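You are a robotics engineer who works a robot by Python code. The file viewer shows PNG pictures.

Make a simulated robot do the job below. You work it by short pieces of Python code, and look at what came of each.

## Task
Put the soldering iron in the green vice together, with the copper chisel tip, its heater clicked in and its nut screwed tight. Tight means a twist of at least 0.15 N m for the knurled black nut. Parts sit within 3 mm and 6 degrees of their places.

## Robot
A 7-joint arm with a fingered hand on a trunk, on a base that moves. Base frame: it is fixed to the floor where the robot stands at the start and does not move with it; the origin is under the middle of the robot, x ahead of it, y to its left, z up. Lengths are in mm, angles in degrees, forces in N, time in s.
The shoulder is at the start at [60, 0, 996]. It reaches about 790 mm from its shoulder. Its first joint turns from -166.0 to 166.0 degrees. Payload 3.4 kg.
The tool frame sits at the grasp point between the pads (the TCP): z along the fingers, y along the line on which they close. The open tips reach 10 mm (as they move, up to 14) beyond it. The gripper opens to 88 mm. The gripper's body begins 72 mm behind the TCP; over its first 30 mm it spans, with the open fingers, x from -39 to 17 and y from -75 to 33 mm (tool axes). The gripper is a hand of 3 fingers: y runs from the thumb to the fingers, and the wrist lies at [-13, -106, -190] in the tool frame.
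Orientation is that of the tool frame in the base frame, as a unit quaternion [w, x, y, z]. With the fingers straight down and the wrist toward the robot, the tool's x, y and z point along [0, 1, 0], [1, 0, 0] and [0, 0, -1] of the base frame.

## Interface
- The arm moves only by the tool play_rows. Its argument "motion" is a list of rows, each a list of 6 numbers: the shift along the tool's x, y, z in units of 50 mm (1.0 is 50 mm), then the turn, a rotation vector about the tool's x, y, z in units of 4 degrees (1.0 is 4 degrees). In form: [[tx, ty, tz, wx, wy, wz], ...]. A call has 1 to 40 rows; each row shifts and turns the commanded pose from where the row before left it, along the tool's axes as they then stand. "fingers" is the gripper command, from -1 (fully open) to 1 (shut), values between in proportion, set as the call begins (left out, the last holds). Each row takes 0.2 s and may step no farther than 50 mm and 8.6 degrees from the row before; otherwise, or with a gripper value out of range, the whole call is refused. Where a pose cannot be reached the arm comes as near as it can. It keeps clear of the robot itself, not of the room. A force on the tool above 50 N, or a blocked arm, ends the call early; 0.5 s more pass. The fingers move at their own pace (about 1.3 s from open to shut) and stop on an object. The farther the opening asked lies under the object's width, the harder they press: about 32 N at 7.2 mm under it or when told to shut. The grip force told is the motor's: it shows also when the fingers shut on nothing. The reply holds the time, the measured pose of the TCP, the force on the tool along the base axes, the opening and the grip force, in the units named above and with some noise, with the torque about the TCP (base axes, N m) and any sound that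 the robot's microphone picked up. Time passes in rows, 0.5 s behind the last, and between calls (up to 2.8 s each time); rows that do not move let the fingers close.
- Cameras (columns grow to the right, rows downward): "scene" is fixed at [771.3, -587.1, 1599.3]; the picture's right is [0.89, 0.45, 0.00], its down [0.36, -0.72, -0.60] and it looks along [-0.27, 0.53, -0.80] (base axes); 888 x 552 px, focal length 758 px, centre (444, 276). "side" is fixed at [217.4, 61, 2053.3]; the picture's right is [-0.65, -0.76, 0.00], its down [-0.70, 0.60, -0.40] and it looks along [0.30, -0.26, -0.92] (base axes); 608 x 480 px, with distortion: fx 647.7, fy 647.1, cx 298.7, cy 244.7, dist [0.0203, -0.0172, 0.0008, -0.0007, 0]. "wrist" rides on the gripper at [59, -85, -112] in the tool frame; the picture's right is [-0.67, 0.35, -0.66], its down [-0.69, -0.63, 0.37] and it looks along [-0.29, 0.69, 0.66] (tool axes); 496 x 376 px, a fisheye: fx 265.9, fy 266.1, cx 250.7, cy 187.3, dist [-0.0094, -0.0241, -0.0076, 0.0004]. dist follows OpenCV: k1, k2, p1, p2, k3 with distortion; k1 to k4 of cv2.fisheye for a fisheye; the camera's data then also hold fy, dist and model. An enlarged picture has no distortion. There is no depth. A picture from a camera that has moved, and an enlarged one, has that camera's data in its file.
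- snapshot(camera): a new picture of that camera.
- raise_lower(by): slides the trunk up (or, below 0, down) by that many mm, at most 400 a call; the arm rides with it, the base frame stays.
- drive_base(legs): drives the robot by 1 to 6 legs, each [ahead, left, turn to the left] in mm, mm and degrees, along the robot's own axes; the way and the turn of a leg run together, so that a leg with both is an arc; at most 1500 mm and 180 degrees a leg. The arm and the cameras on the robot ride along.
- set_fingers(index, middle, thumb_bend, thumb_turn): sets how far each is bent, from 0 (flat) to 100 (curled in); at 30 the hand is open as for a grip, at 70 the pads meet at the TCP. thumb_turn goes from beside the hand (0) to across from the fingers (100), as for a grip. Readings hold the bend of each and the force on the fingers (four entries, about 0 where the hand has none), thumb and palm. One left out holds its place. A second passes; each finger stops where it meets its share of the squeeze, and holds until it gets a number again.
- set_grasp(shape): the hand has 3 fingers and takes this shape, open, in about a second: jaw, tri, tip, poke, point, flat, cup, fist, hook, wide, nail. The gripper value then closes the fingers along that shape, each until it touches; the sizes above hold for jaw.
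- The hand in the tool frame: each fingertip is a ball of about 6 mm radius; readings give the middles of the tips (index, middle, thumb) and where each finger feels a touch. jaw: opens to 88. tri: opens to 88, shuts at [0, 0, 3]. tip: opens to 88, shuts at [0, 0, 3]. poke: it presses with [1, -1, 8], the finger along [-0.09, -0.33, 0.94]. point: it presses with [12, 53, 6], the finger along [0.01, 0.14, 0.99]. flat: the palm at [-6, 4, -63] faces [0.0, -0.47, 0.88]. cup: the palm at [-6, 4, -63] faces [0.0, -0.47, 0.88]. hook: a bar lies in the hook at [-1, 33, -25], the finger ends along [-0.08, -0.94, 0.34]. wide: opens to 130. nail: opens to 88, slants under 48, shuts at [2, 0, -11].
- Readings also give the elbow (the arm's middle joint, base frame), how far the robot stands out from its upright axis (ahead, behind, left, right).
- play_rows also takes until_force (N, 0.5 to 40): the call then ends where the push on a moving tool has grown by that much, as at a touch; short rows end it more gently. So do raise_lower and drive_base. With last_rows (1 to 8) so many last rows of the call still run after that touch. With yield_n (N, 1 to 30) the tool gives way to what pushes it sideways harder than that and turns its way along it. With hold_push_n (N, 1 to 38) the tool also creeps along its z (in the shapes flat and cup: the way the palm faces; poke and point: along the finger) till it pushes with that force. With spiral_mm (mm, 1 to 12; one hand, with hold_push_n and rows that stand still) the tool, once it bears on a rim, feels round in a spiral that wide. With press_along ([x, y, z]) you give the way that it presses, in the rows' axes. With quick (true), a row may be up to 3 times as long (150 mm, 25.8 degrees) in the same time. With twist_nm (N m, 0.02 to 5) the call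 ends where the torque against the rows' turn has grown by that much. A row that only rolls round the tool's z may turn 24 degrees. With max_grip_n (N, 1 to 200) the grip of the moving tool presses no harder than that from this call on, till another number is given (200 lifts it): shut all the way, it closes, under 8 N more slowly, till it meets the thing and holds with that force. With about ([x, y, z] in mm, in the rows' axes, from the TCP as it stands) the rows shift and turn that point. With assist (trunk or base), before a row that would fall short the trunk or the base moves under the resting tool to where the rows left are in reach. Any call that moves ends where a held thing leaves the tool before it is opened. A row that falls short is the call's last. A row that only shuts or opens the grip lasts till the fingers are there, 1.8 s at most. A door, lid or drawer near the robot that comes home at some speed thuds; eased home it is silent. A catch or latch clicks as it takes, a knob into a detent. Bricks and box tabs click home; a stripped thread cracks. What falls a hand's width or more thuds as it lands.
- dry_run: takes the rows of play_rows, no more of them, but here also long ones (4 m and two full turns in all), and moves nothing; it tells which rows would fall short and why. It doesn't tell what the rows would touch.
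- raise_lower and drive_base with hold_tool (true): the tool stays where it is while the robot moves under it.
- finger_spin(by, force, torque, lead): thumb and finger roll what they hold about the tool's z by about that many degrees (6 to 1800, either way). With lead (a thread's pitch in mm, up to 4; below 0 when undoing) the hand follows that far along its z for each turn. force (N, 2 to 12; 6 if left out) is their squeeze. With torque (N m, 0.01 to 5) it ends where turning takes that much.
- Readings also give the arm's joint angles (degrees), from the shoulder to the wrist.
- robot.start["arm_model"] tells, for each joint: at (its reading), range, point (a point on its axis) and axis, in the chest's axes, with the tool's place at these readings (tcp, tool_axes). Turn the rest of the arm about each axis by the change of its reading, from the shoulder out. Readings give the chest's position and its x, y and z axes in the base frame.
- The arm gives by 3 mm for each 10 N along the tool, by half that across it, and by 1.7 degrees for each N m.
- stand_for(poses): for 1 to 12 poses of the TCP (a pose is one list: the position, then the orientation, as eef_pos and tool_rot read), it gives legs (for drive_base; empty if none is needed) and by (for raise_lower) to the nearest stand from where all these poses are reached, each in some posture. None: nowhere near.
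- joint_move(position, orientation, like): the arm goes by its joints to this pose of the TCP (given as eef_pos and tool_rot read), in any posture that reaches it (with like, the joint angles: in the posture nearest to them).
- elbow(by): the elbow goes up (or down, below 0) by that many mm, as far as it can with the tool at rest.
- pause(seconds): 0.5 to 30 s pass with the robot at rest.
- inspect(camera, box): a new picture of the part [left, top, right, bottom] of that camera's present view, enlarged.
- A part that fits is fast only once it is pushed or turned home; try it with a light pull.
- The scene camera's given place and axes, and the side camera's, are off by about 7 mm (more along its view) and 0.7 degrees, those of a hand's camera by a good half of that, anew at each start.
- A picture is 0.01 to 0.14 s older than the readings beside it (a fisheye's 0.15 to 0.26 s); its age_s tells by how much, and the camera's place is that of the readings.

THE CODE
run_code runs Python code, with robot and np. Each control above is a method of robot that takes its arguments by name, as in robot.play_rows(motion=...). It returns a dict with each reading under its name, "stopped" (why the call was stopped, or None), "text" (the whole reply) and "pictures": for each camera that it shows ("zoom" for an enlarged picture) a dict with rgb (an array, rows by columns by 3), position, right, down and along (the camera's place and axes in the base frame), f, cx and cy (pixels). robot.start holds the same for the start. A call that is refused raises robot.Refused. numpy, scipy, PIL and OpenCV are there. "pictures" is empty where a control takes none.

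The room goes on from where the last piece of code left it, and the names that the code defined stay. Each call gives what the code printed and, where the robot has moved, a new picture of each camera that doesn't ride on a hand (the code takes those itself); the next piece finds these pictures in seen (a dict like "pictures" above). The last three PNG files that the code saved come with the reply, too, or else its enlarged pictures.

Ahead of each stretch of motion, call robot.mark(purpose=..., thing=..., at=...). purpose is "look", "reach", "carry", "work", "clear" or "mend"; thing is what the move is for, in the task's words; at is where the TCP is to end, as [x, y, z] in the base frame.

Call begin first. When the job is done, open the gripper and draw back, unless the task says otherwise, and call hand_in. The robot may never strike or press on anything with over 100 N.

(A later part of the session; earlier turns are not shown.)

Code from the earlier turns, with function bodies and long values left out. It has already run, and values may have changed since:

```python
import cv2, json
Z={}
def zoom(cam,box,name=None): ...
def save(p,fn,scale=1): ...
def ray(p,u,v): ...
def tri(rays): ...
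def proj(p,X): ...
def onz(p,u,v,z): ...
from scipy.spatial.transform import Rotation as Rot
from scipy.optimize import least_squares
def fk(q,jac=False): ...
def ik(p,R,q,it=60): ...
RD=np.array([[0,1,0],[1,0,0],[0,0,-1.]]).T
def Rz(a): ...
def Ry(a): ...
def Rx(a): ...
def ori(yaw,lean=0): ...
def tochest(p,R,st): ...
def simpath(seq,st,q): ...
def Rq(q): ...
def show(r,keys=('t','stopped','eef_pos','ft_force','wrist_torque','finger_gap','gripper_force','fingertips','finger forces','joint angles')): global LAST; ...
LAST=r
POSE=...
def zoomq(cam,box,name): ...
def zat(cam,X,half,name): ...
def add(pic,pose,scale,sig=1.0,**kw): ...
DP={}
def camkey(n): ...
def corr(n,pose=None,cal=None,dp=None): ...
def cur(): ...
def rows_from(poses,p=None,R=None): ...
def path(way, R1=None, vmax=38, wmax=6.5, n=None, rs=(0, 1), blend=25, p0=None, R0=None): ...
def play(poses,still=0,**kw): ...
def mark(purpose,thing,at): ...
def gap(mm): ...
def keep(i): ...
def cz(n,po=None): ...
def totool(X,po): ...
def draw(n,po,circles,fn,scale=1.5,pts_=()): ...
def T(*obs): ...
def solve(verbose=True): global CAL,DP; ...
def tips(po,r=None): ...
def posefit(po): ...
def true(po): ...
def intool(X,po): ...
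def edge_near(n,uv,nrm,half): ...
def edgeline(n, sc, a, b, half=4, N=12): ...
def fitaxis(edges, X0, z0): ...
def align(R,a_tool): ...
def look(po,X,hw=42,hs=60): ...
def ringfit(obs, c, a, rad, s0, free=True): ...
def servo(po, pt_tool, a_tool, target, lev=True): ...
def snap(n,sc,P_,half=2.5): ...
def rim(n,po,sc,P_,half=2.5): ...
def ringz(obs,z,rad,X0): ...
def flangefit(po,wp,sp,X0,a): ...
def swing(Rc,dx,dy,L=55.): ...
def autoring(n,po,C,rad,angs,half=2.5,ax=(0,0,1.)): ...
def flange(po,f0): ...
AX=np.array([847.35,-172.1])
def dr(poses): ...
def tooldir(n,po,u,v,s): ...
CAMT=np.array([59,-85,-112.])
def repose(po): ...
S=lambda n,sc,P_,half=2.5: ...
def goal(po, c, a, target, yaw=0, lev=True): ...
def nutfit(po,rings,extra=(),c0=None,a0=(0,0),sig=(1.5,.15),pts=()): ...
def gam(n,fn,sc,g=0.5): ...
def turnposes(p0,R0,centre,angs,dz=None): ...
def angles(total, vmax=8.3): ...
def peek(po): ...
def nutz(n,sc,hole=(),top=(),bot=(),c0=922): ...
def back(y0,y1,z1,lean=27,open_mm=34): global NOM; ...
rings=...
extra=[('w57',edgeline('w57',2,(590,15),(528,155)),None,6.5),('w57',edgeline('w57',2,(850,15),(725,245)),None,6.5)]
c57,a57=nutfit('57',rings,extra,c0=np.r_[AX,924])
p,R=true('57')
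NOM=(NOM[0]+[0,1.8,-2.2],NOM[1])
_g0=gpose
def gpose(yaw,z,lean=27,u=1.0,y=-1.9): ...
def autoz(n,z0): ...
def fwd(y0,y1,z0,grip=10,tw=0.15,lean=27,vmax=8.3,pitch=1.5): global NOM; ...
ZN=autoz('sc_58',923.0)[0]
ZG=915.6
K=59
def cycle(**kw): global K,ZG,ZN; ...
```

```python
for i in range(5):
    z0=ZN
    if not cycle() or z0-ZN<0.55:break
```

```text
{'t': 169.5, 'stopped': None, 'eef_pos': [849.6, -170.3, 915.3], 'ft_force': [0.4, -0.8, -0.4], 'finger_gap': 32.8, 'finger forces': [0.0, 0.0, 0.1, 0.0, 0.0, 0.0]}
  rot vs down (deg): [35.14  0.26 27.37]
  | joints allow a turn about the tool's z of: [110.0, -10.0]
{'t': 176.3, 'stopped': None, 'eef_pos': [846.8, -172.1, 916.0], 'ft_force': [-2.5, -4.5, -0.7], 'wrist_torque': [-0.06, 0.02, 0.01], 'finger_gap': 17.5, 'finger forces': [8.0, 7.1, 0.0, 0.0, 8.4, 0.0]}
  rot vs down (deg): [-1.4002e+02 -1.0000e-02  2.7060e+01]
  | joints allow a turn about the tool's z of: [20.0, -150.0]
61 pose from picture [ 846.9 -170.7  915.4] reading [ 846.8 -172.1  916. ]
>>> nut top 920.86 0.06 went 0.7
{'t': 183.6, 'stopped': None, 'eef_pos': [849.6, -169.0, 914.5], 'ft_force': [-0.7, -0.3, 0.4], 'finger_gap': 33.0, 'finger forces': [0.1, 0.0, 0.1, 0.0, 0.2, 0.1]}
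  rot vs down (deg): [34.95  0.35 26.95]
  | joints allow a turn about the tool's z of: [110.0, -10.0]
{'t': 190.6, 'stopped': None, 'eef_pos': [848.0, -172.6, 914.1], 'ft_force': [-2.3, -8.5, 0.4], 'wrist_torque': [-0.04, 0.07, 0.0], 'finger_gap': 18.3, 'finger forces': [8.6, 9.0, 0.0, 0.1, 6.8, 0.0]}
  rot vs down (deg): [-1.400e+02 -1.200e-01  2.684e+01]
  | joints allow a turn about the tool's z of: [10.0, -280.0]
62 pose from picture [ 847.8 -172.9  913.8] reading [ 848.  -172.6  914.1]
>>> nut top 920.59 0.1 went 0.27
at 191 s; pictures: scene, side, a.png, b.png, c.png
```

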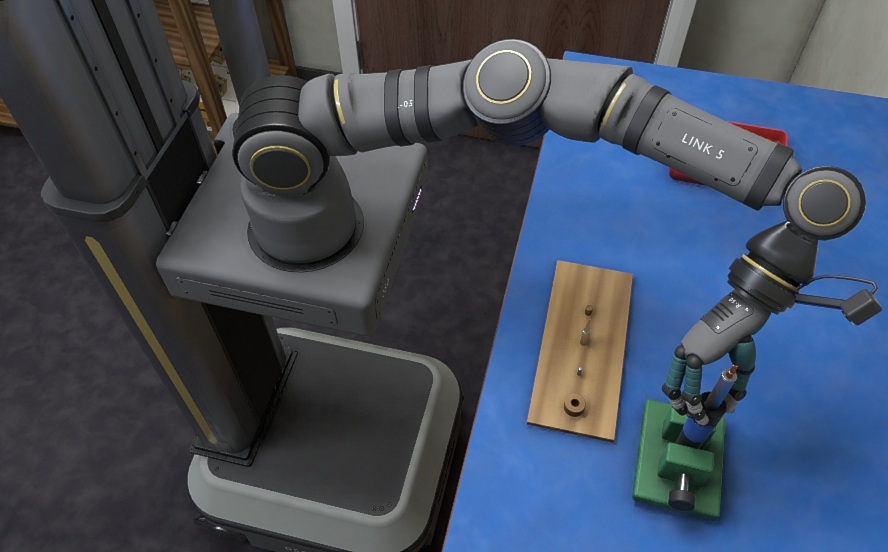

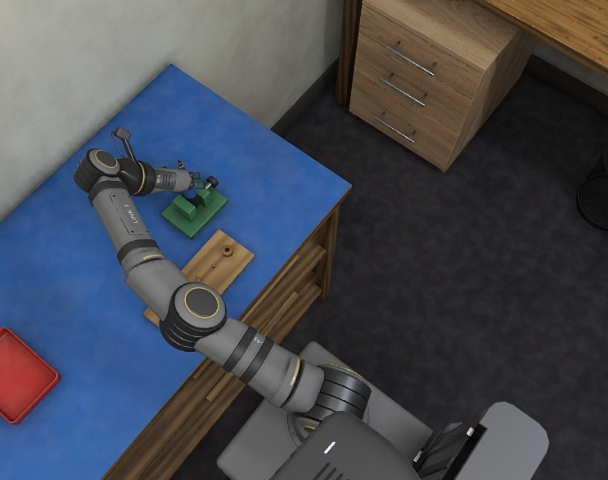

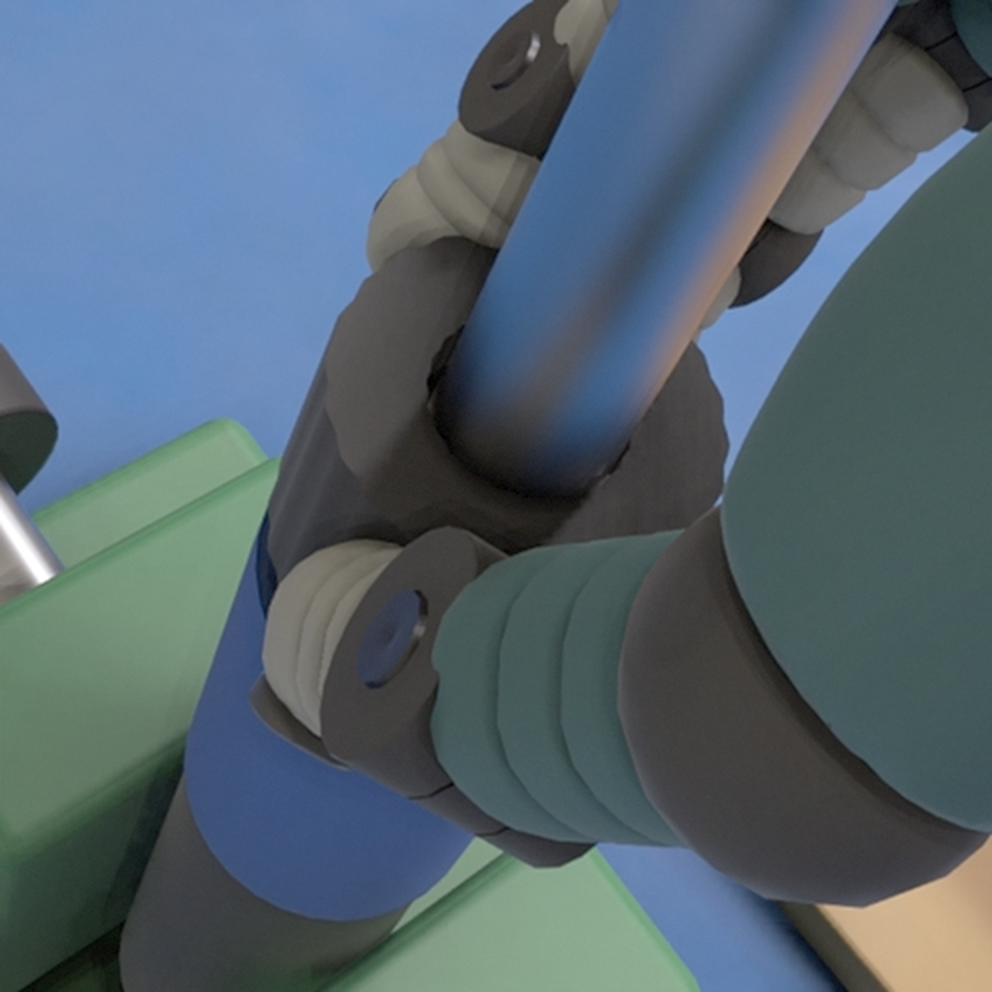

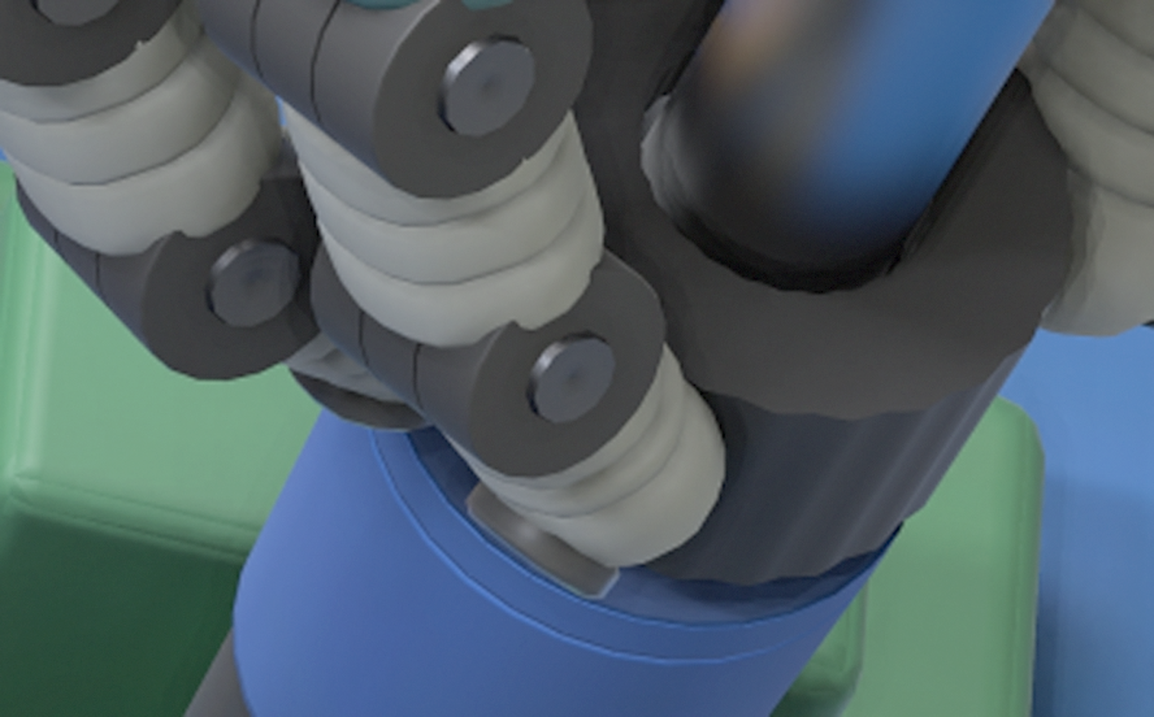

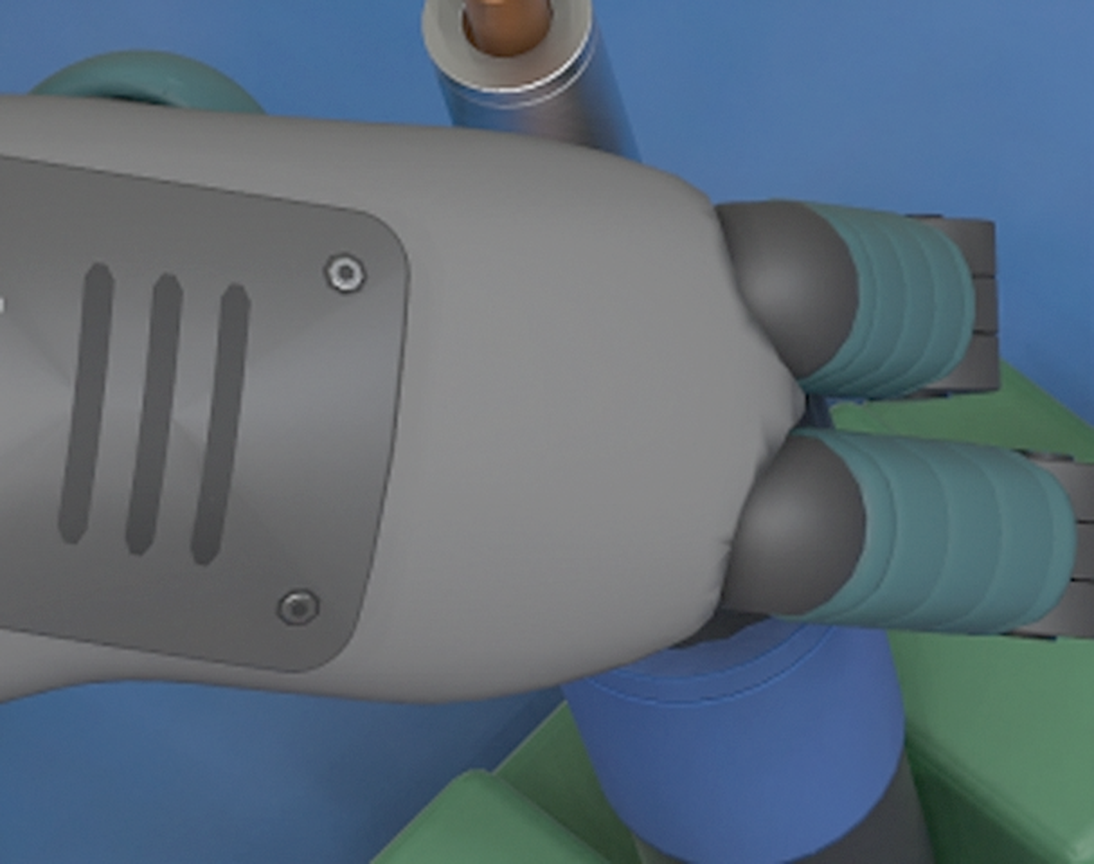

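```python
def avgpos(n=12):
    R=cur()[1];P=[np.array(robot.snapshot(camera='wrist')['pictures']['wrist']['position'])-R@CAMT for i in range(n)]
    return np.mean(P,0),np.std(P,0)
print(avgpos(),NOM[0])
def handfit(po,zn,rng=4.0,show_=True):
    # shift of the hand from POSE[po] that lays the nut's rims and the sleeve's edges on the wrist picture's edges
    n='w'+po;g=(Z[n]['rgb']/255.)**.5;g=cv2.GaussianBlur(g.astype('float32'),(0,0),1.0)
    gx=cv2.Sobel(g,cv2.CV_32F,1,0);gy=cv2.Sobel(g,cv2.CV_32F,0,1)
    DP.pop(po,None);cam=cz(n,po);o=cam['position'];C=np.array([cam['right'],cam['down'],cam['along']]);c=np.r_[847.5,-172.35,zn]
    az=np.degrees(np.arctan2(*(o-c)[1::-1]));P=[];Tn=[]
    for rad,A in ((13.95,np.r_[np.arange(-160,-15,4),np.arange(60,130,4)]),(7.2,np.arange(-100,60,6))):
        for t in np.radians(A+az):P.append(c+rad*np.array([np.cos(t),np.sin(t),0]));Tn.append([-np.sin(t),np.cos(t),0])
    for sgn in(1,-1):
        t=np.radians(az+sgn*85.5)
        for h in np.arange(8,40,1.5):P.append(c+[6.5*np.cos(t),6.5*np.sin(t),h]);Tn.append([0,0,1])
    P=np.array(P);Tn=np.array(Tn)
    def pr(X):
        q=(X-o)@C.T;return np.c_[cam['cx']+cam['f']*q[:,0]/q[:,2],cam['cy']+cam['f']*q[:,1]/q[:,2]]
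    d=pr(P+Tn*.1)-pr(P);d/=np.linalg.norm(d,axis=1)[:,None];N=np.c_[-d[:,1],d[:,0]]
    def sc(dp):
        U=(pr(P-dp)-.5).astype('float32');a=cv2.remap(gx,U[:,:1],U[:,1:],cv2.INTER_LINEAR)[:,0];b=cv2.remap(gy,U[:,:1],U[:,1:],cv2.INTER_LINEAR)[:,0]
        return np.sqrt(np.linalg.norm(a*N[:,:1]+b*N[:,1:],axis=1)).sum()
    best=np.zeros(3)
    for r_,st in((rng,.4),(.6,.1)):
        G=np.arange(-r_,r_+1e-6,st);cand=best+np.array(np.meshgrid(G,G,G)).reshape(3,-1).T;best=cand[np.argmax([sc(x) for x in cand])]
    DP[po]=np.r_[best,0,0,0];p,R=true(po);h=Rz(np.degrees(np.arctan2(R[1,1],R[0,1])))@RD
    if show_:print(po,'hand',np.round(p,2),'nut at u,y,height',np.round([(c-p)@h[:,0],(c-p)@h[:,1],(c-p)[2]],2))
    return p
for po,zn in(('55',923.9),('57',923.1),('58',922.4),('59',921.7),('60',921.0),('61',920.3),('62',919.6)):handfit(po,zn)
draw('w62','62',[(np.r_[847.5,-172.35,919.6],14),(np.r_[847.5,-172.35,919.6],7.2)],'a.png',2)
```

```text
(array([ 847.75748332, -172.91163012,  913.7986654 ]), array([1.13686838e-13, 0.00000000e+00, 2.27373675e-13])) [ 845.85172795 -172.35525202  912.18083333]
55 hand [ 848.64 -172.52  919.42] nut at u,y,height [ 0.64 -0.96  4.48]
57 hand [ 849.46 -169.16  914.61] nut at u,y,height [-1.47 -3.44  8.49]
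58 hand [ 844.6  -174.18  916.38] nut at u,y,height [ 0.47 -3.39  6.02]
59 hand [ 845.48 -174.66  914.7 ] nut at u,y,height [-0.46 -3.03  7.  ]
60 hand [ 845.82 -173.55  914.34] nut at u,y,height [ 0.17 -2.06  6.66]
61 hand [ 845.63 -174.12  914.03] nut at u,y,height [-0.15 -2.56  6.27]
62 hand [ 846.46 -176.21  911.9 ] nut at u,y,height [-2.29 -3.28  7.7 ]
at 191 s; pictures: a.png
```

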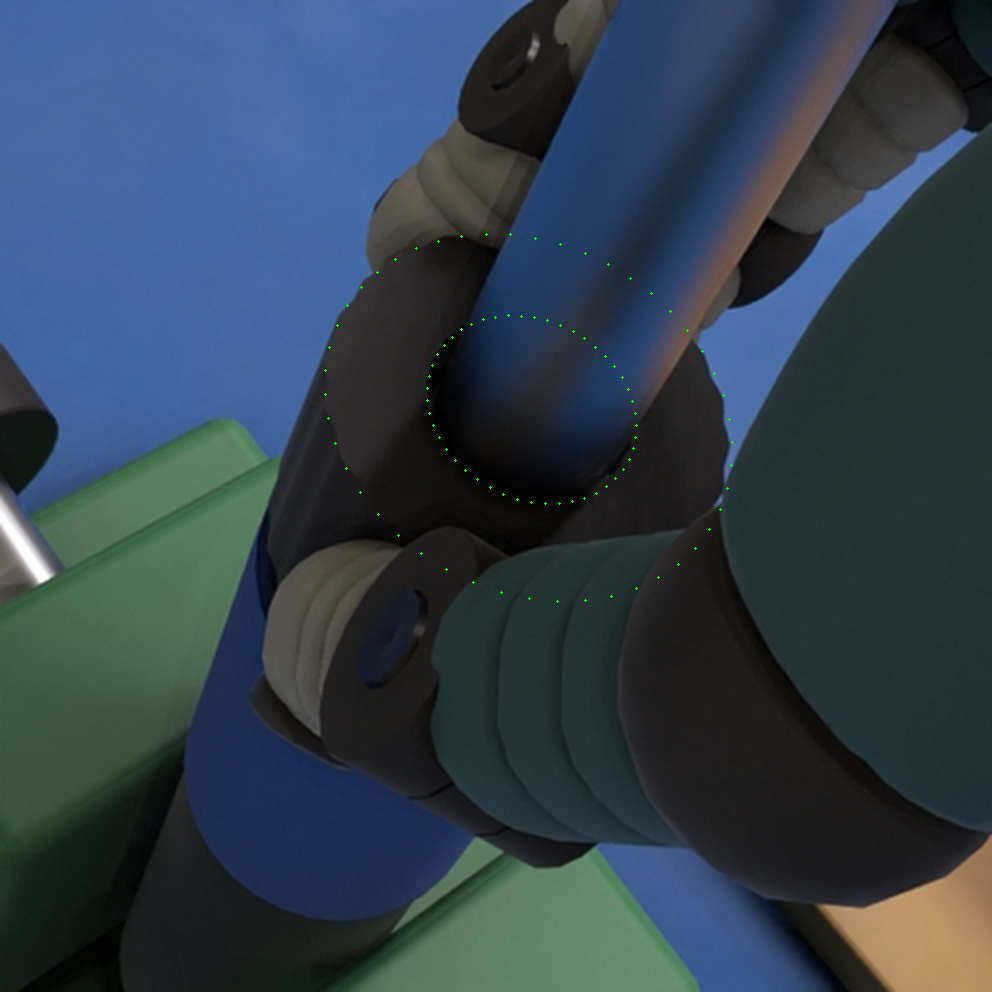

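```python
ZN=920.15;ZG=912.8
def recentre(r):
    global NOM
    F=np.array(r['ft_force'][:2]);s=np.clip(F/4.4,-2.2,2.2)+[-0.2,-0.4];NOM=(NOM[0]-np.r_[s,0],NOM[1]);print('re-centre by',np.round(s,2))
def backlook():
    global K
    recentre(LAST)
    r=back(-140,35,ZG)
    po=str(K);K+=1;keep(po);zat('wrist',np.r_[AX,916],55,'w'+po);repose(po);p=handfit(po,ZN-0.55)
    return r,p-NOM[0]
r,off=backlook();print('off nominal',np.round(off,2))
if r['stopped'] is None and np.hypot(*off[:2])<2.2:
    r=fwd(35,-140,ZG)
    peek(str(K));z,e=autoz('sc_%d'%K,ZN-0.7);print('>>> nut top',z,e,'went',round(ZN-z,2));handfit(str(K),z-.55);K+=1;ZG-=0.72;ZN=z
```

```text
re-centre by [-0.72 -2.33]
{'t': 198.3, 'stopped': None, 'eef_pos': [851.2, -171.3, 914.7], 'ft_force': [0.0, 0.0, 0.8], 'finger_gap': 33.4, 'finger forces': [0.0, 0.0, 0.0, 0.1, 0.2, 0.1]}
  rot vs down (deg): [34.9   0.16 27.05]
  | joints allow a turn about the tool's z of: [110.0, -10.0]
63 pose from picture [ 851.2 -170.7  915.2] reading [ 851.2 -171.3  914.7]
63 hand [ 850.35 -172.08  915.89] nut at u,y,height [ 1.41 -2.49  3.71]
off nominal [ 0.87 -0.25  3.09]
{'t': 205.2, 'stopped': None, 'eef_pos': [845.0, -172.0, 914.6], 'ft_force': [-6.9, -2.5, 0.9], 'wrist_torque': [0.01, 0.07, 0.03], 'finger_gap': 17.0, 'finger forces': [8.4, 9.7, 0.0, 0.0, 8.9, 0.0]}
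  rot vs down (deg): [-1.3997e+02 -1.0000e-02  2.6790e+01]
  | joints allow a turn about the tool's z of: [20.0, -280.0]
64 pose from picture [ 846.3 -171.3  914.7] reading [ 845.  -172.   914.6]
>>> nut top 919.71 0.17 went 0.44
64 hand [ 844.28 -174.82  912.95] nut at u,y,height [ 0.18 -4.05  6.21]
at 205 s; pictures: scene, side, a.png, b.png, c.png
```

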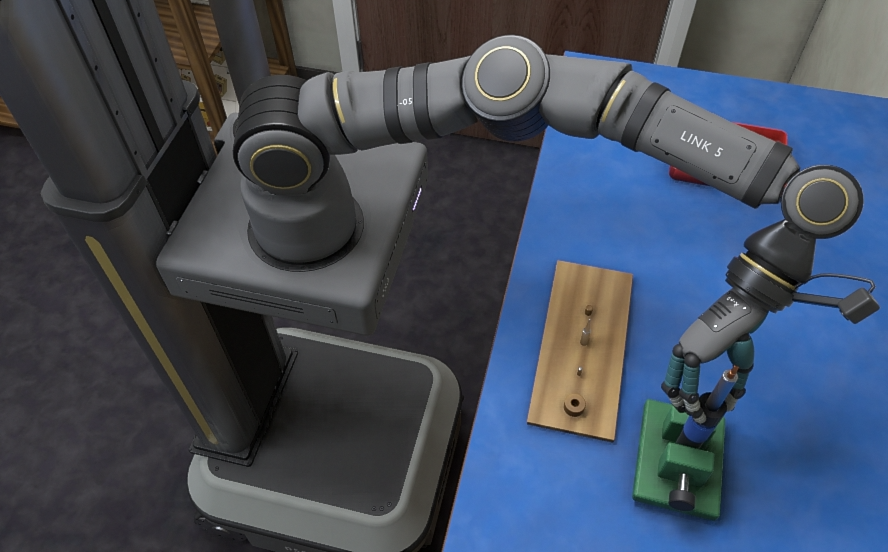

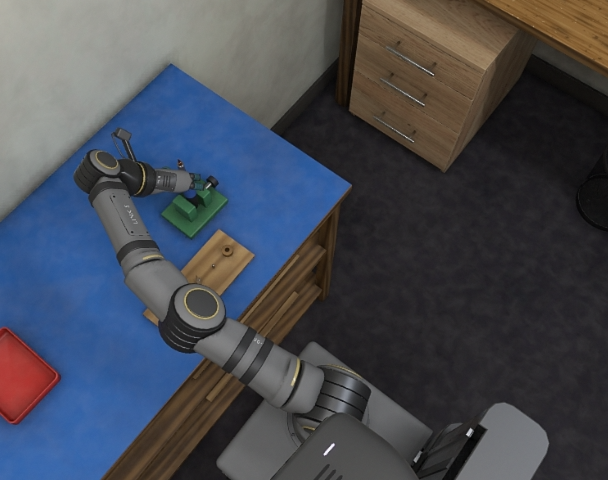

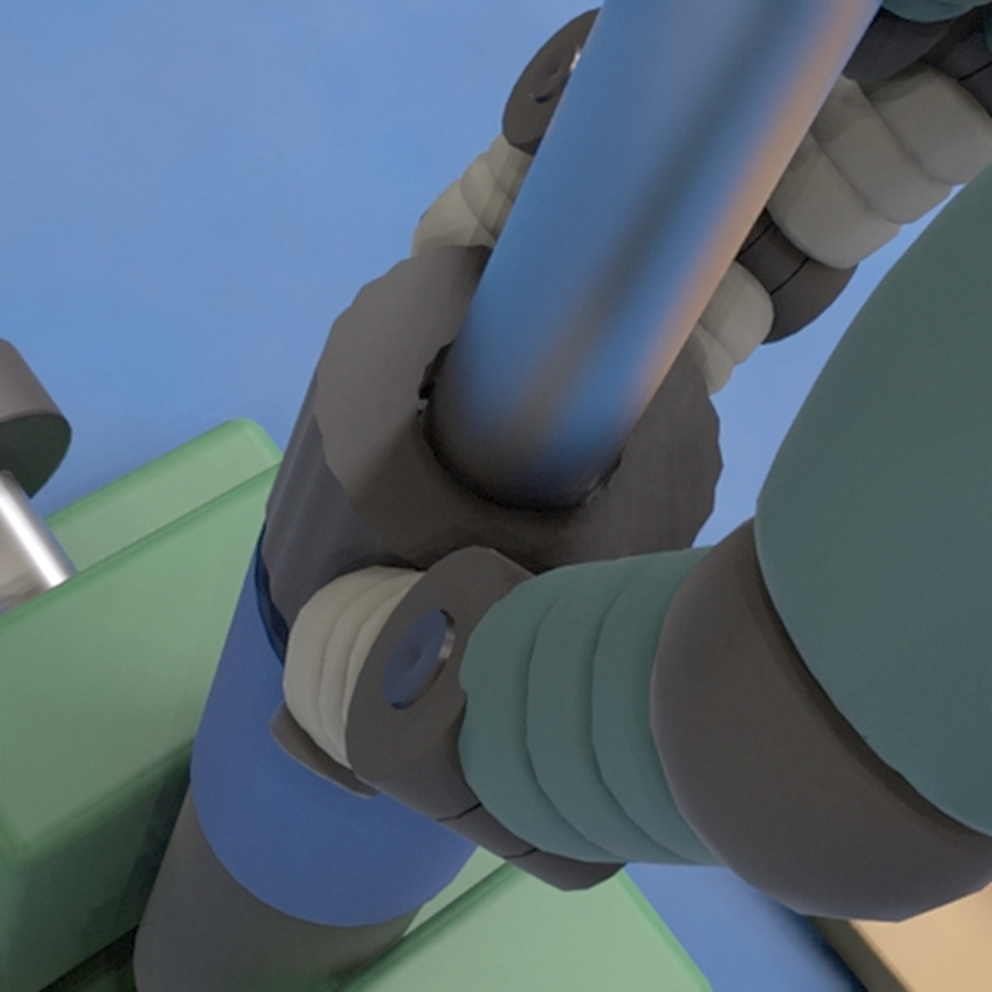

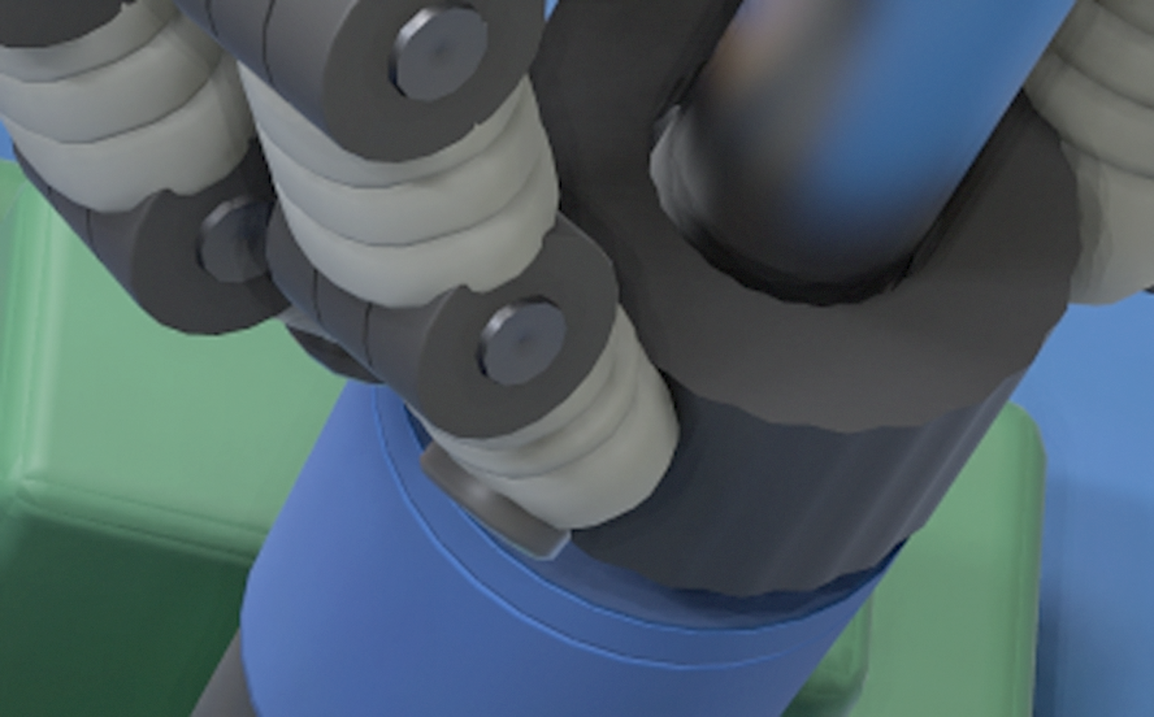

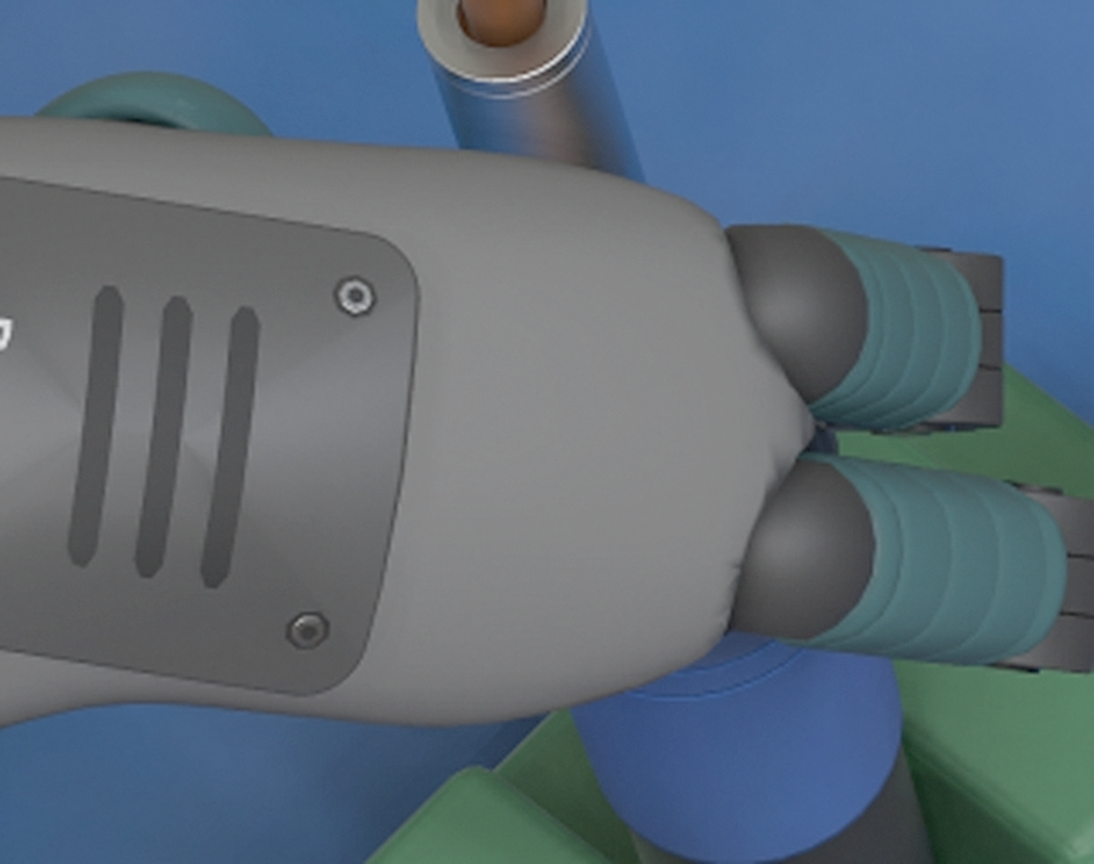

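```python
print(LAST['text'])
a=cv2.cvtColor(Z['sc_56']['rgb'],cv2.COLOR_RGB2GRAY).astype('float32');b=cv2.cvtColor(Z['sc_64']['rgb'],cv2.COLOR_RGB2GRAY).astype('float32')
for nm,sl in (('vice jaw',np.s_[340:450,0:150]),('vice base',np.s_[290:500,740:850])):print(nm,cv2.phaseCorrelate(a[sl],b[sl]))
```

```text
t: 205.2
eef_pos: [845.0, -172.0, 914.6]
tool_rot: [0.098, 0.882, -0.411, 0.21]
ft_force: [-6.9, -2.5, 0.9]
wrist_torque: [0.01, 0.07, 0.03]
finger_gap: 17.0
gripper_force: 9.7
shape: tri
bend: [63.0, 63.0, 58.0, 100.0]
finger forces: [8.4, 9.7, 0.0, 0.0, 8.9, 0.0]
fingertips: [[7.0, 13.6, 4.6], [-8.7, 13.8, 4.1], [0.2, -20.0, 1.2]]
touch: [[5.6, 9.5, 2.4], [-6.8, 11.8, 5.1], [-0.3, -16.0, 2.0]]
joint angles: [-16.8, 69.8, -64.6, 44.9, 13.9, 94.5, 137.7]
elbow: [554.1, -1.2, 1073.7]
joints allow a turn about the tool's z of: [20.0, -280.0]
trunk travel left (down, up): [-468.0, 122.0]
robot x, y, heading: [260.5, -106.7, 12.4]
stands out: [660.0, 273.0, 281.0, 266.0]
chest position: [261.7, -110.4, 994.9]
chest axes: [[0.9767, 0.2148, 0.0007], [-0.2148, 0.9767, -0.0004], [-0.0008, 0.0003, 1.0]]
vice jaw ((5.8212098049666565, -0.5894409349076923), 0.5276091516282824)
vice base ((0.1442046781381805, -0.10199904834981055), 0.6523475411497517)
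at 205 s; pictures: none, as the robot has not moved
```

```python
NOM=(NOM[0]-np.array([-2.4,-1.0,0]),NOM[1]);ZG=911.7;ZN=919.4
r=back(-140,35,ZG)
po=str(K);K+=1;keep(po);zat('wrist',np.r_[AX,916],55,'w'+po);repose(po);p=handfit(po,ZN-0.55)
print('off nominal',p-NOM[0],'readings off',(POSE[po][0]+cur()[0])/2-NOM[0])
zat('side',np.r_[AX,918],22,'si_'+po);gam('si_'+po,'c.png',1.8,.65);gam('w'+po,'a.png',2,.65)
```

```text
{'t': 212.2, 'stopped': None, 'eef_pos': [849.0, -172.4, 913.9], 'ft_force': [-0.4, -0.4, -0.9], 'finger_gap': 35.2, 'finger forces': [0.0, 0.1, 0.0, 0.1, 0.1, 0.1]}
  rot vs down (deg): [35.31  0.32 27.06]
  | joints allow a turn about the tool's z of: [110.0, -10.0]
65 pose from picture [ 849.1 -171.9  913.8] reading [ 849.  -172.4  913.9]
65 hand [ 849.2  -171.37  913.94] nut at u,y,height [ 0.18 -1.95  4.91]
off nominal [-0.2828742   0.4548975   2.24436817] readings off [-0.43141976 -0.30787284  2.17218408]
at 212 s; pictures: scene, side, c.png, a.png
```

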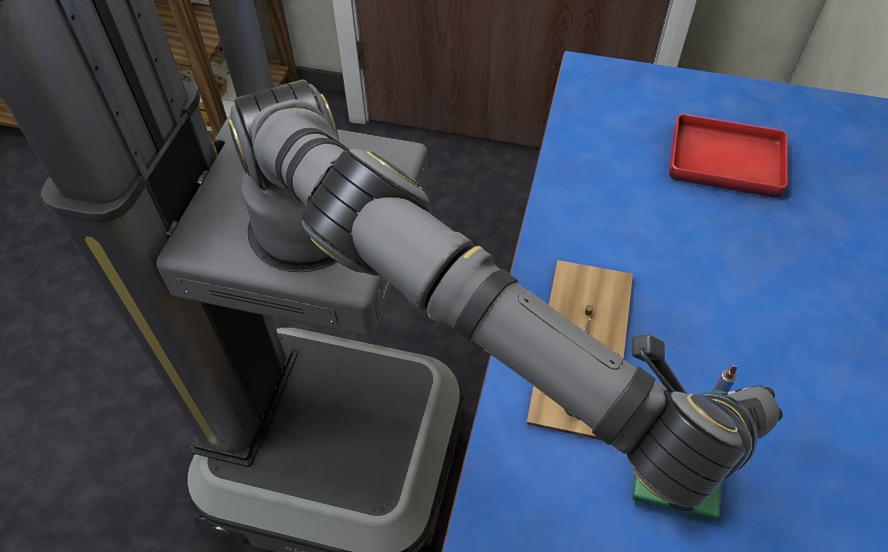

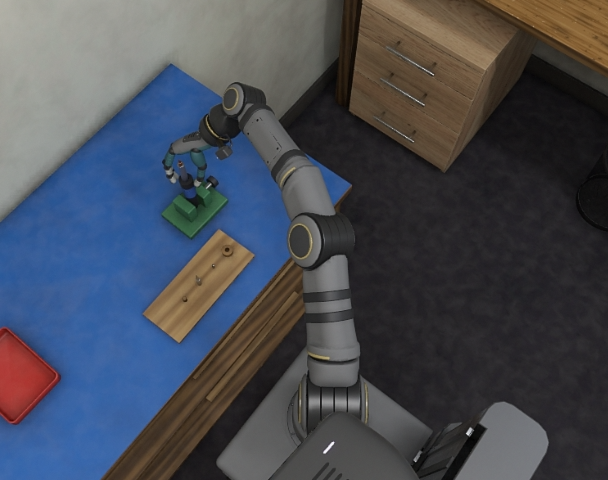

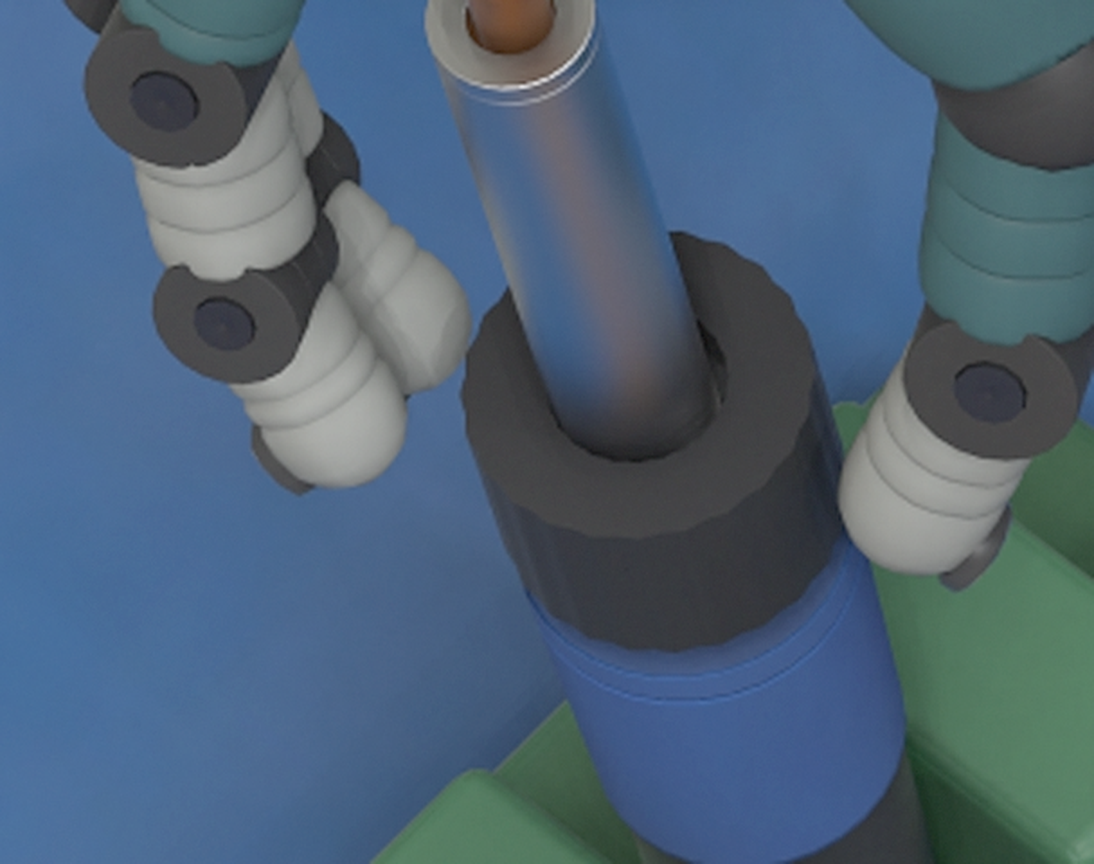

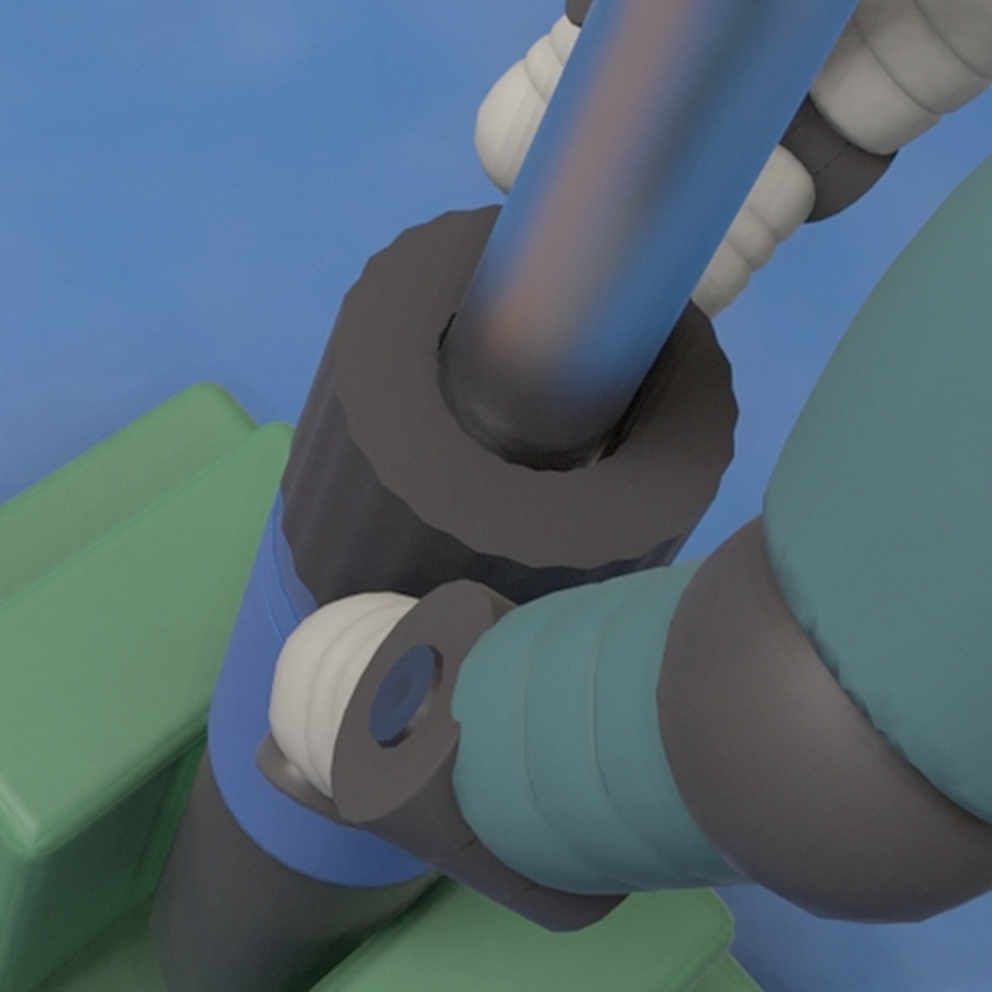

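```python
r=fwd(35,-140,ZG,grip=11,tw=0.12)
peek(str(K));z,e=autoz('sc_%d'%K,ZN-0.7);print('>>> nut top',z,e,'went',round(ZN-z,2));handfit(str(K),z-.55);K+=1
```

```text
{'t': 218.2, 'stopped': None, 'eef_pos': [846.5, -170.1, 913.0], 'ft_force': [-0.1, -2.3, 0.3], 'wrist_torque': [0.03, 0.03, 0.01], 'finger_gap': 19.8, 'finger forces': [7.5, 7.0, 0.0, 0.0, 10.7, 0.0]}
  rot vs down (deg): [-139.93   -0.29   26.8 ]
  | joints allow a turn about the tool's z of: [20.0, -280.0]
66 pose from picture [ 845.7 -170.5  913.8] reading [ 846.5 -170.1  913. ]
>>> nut top 918.74 0.08 went 0.66
66 hand [ 844.47 -173.86  911.56] nut at u,y,height [ 0.8  -3.29  6.63]
at 218 s; pictures: scene, side, a.png, b.png, c.png
```

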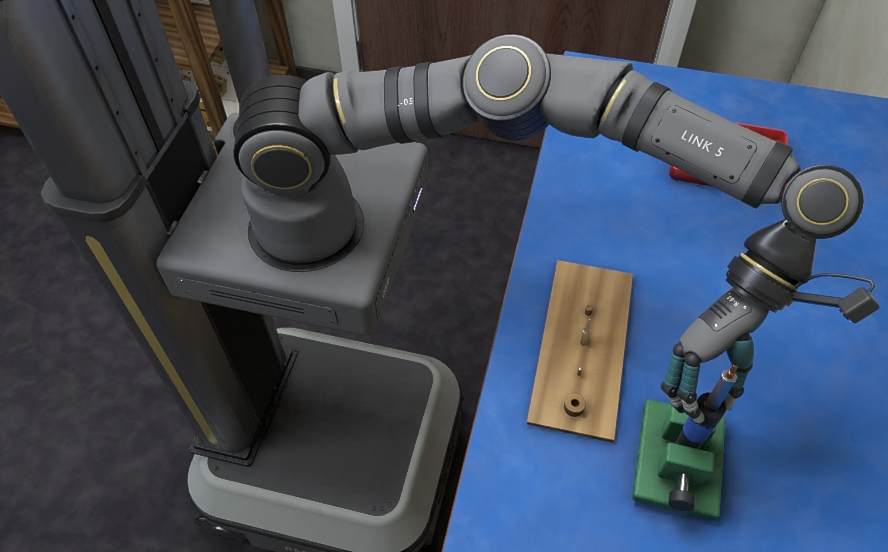

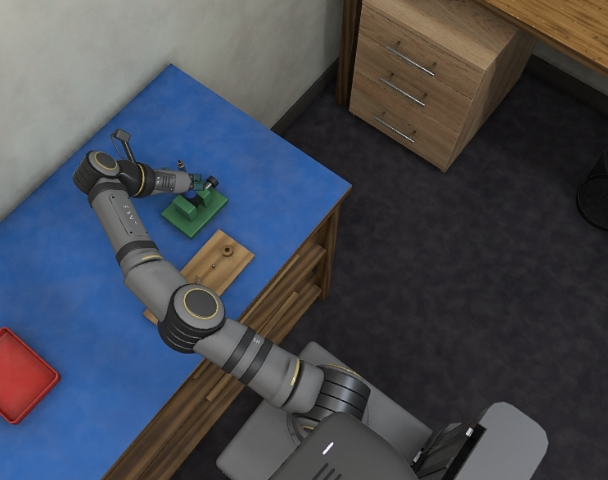

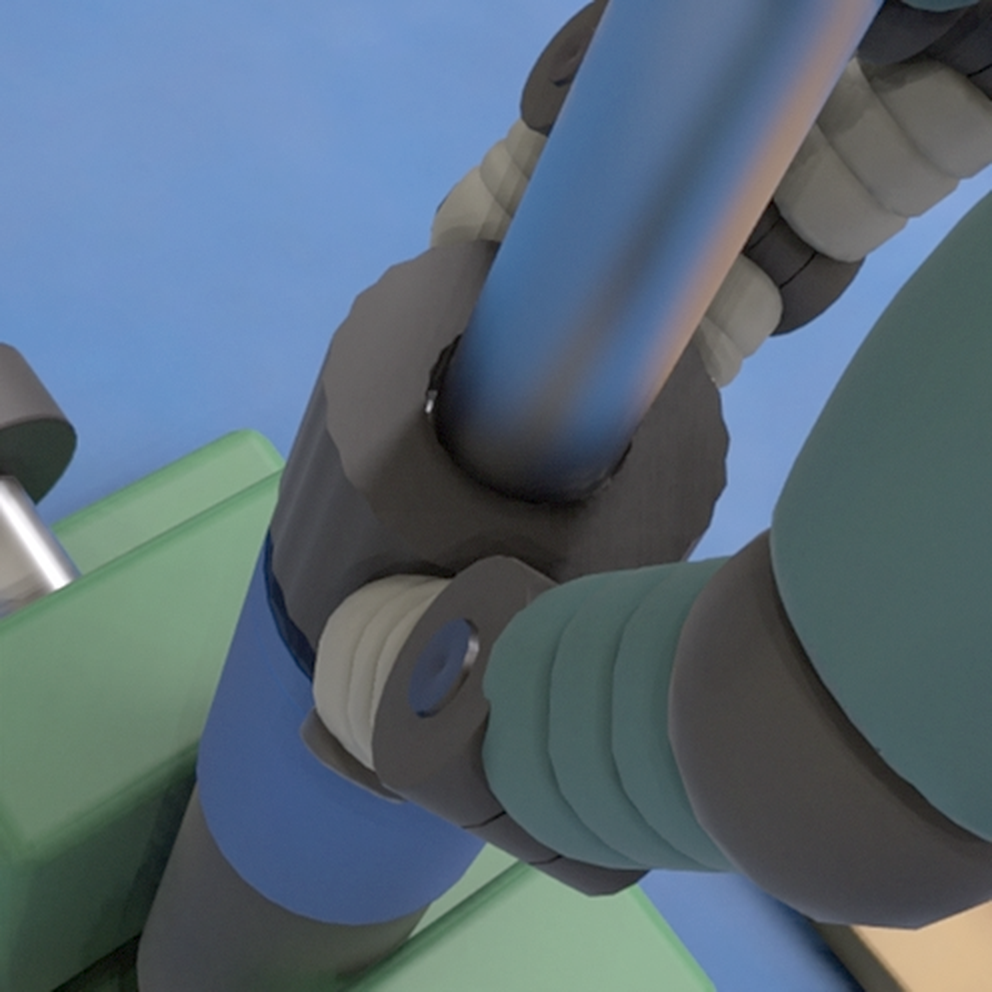

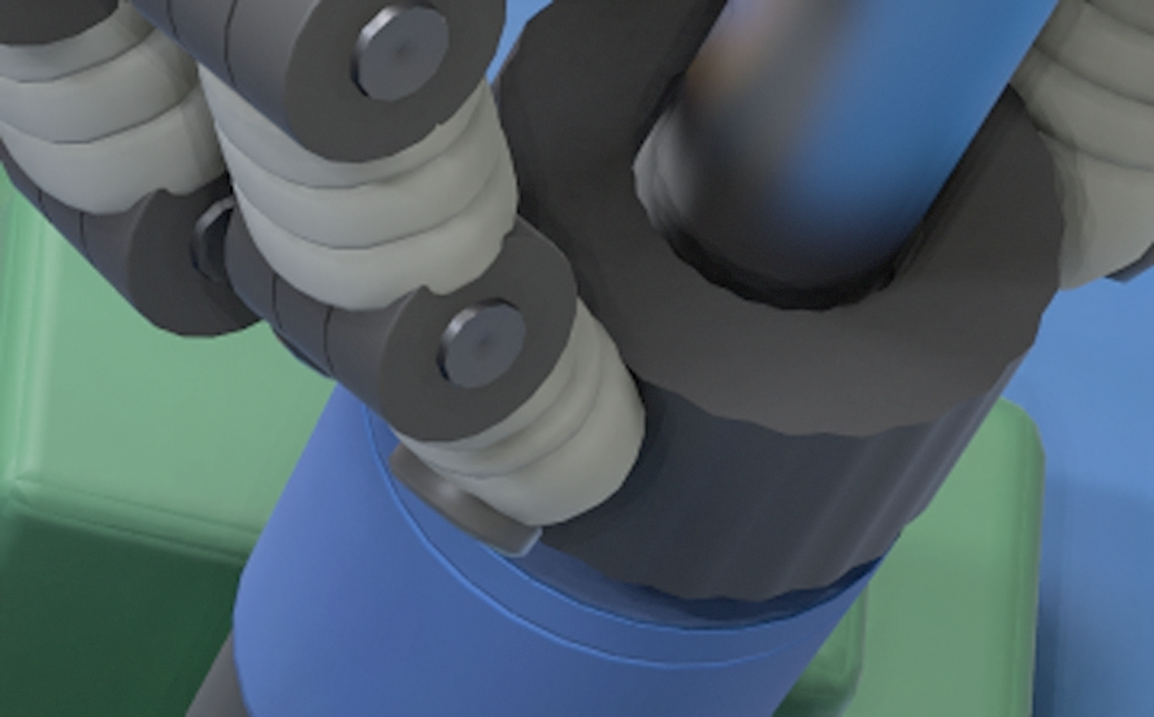

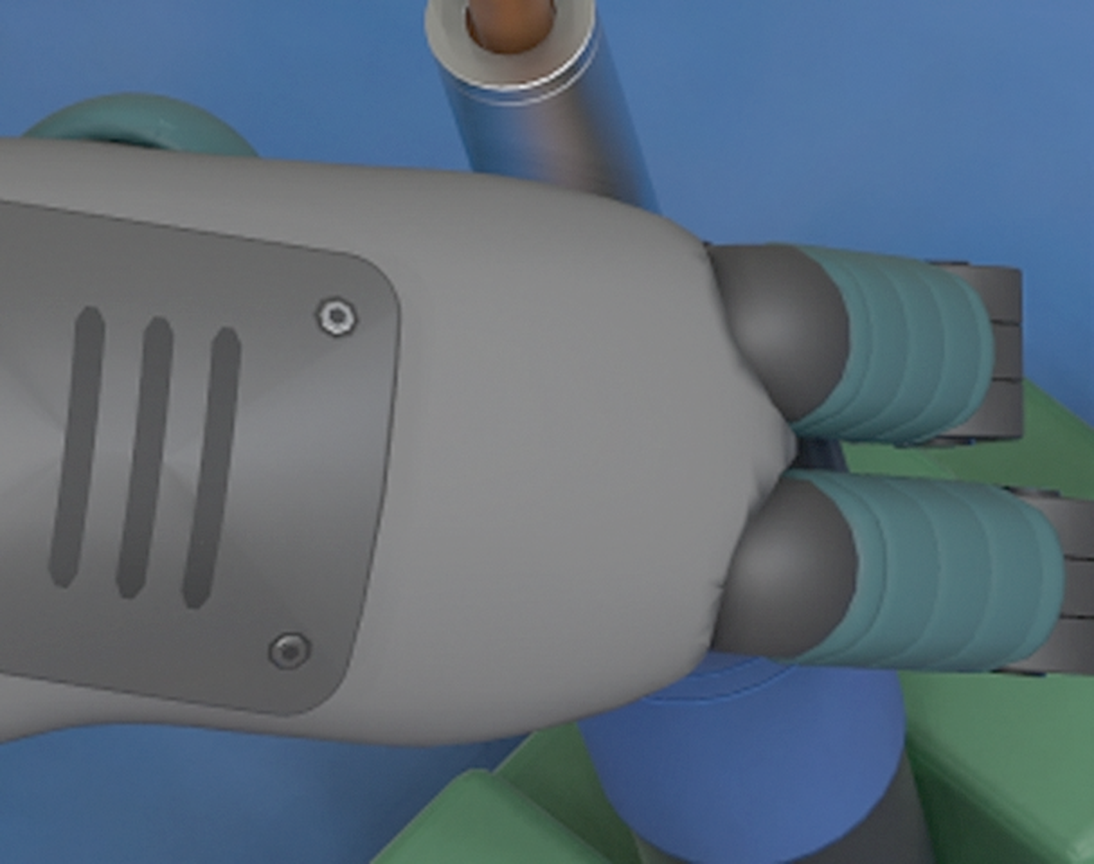

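```python
ZN=918.74;ZG=910.4
NOM=(NOM[0]-np.array([-0.4,-0.6,0]),NOM[1])
r=back(-140,35,ZG)
po=str(K);K+=1;keep(po);zat('wrist',np.r_[AX,916],55,'w'+po);repose(po);p=handfit(po,ZN-0.55)
off=p-NOM[0];print('off nominal',off,'readings off',(POSE[po][0]+cur()[0])/2-NOM[0])
if r['stopped'] is None and np.hypot(*off[:2])<2.0:
    p0,R0=NOM
    A=np.cumsum([2,4,5,5,5]+[4]*34)
    ps=[(p0,R0)]+[gpose(35-t,ZG-1.5*t/360) for t in A]
    mark('work','nut',ps[-1][0])
    r=robot.play_rows(motion=rows_from(ps,p0,R0),fingers=1,max_grip_n=15,twist_nm=0.15);show(r)
    peek(str(K));K+=1
```

```text
{'t': 224.7, 'stopped': None, 'eef_pos': [849.9, -171.6, 913.3], 'ft_force': [-1.4, -0.8, -0.1], 'finger_gap': 33.2, 'finger forces': [0.0, 0.0, 0.0, 0.1, 0.1, 0.0]}
  rot vs down (deg): [34.88  0.27 27.27]
  | joints allow a turn about the tool's z of: [110.0, -10.0]
67 pose from picture [ 849.5 -171.4  913.3] reading [ 849.9 -171.6  913.3]
67 hand [ 848.98 -171.86  914.31] nut at u,y,height [ 0.44 -1.49  3.88]
off nominal [-0.50135179 -0.02888988  3.91284409] readings off [0.20934144 0.35023347 2.90642205]
{'t': 233.8, 'stopped': 'stopped in row 32: the torque grew by the amount asked; the commanded pose is now the measured one', 'eef_pos': [846.4, -172.4, 912.5], 'ft_force': [0.3, -0.7, 0.5], 'wrist_torque': [-0.05, 0.03, 0.14], 'finger_gap': 19.4, 'gripper_force': 15.5, 'fingertips': [[6.9, 14.3, 3.7], [-7.8, 14.4, 2.9], [-0.4, -17.4, 2.2]], 'finger forces': [8.3, 7.1, 0.1, 0.0, 13.2, 0.1], 'joint angles': [-37.9, 41.4, -63.2, 99.2, 0.9, 30.3, 95.8]}
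  rot vs down (deg): [-8.338e+01  6.000e-02  2.699e+01]
  | joints allow a turn about the tool's z of: [110.0, -360.0]
68 pose from picture [ 847.5 -172.2  910.7] reading [ 846.4 -172.4  912.5]
at 234 s; pictures: scene, side, a.png, b.png, c.png
```

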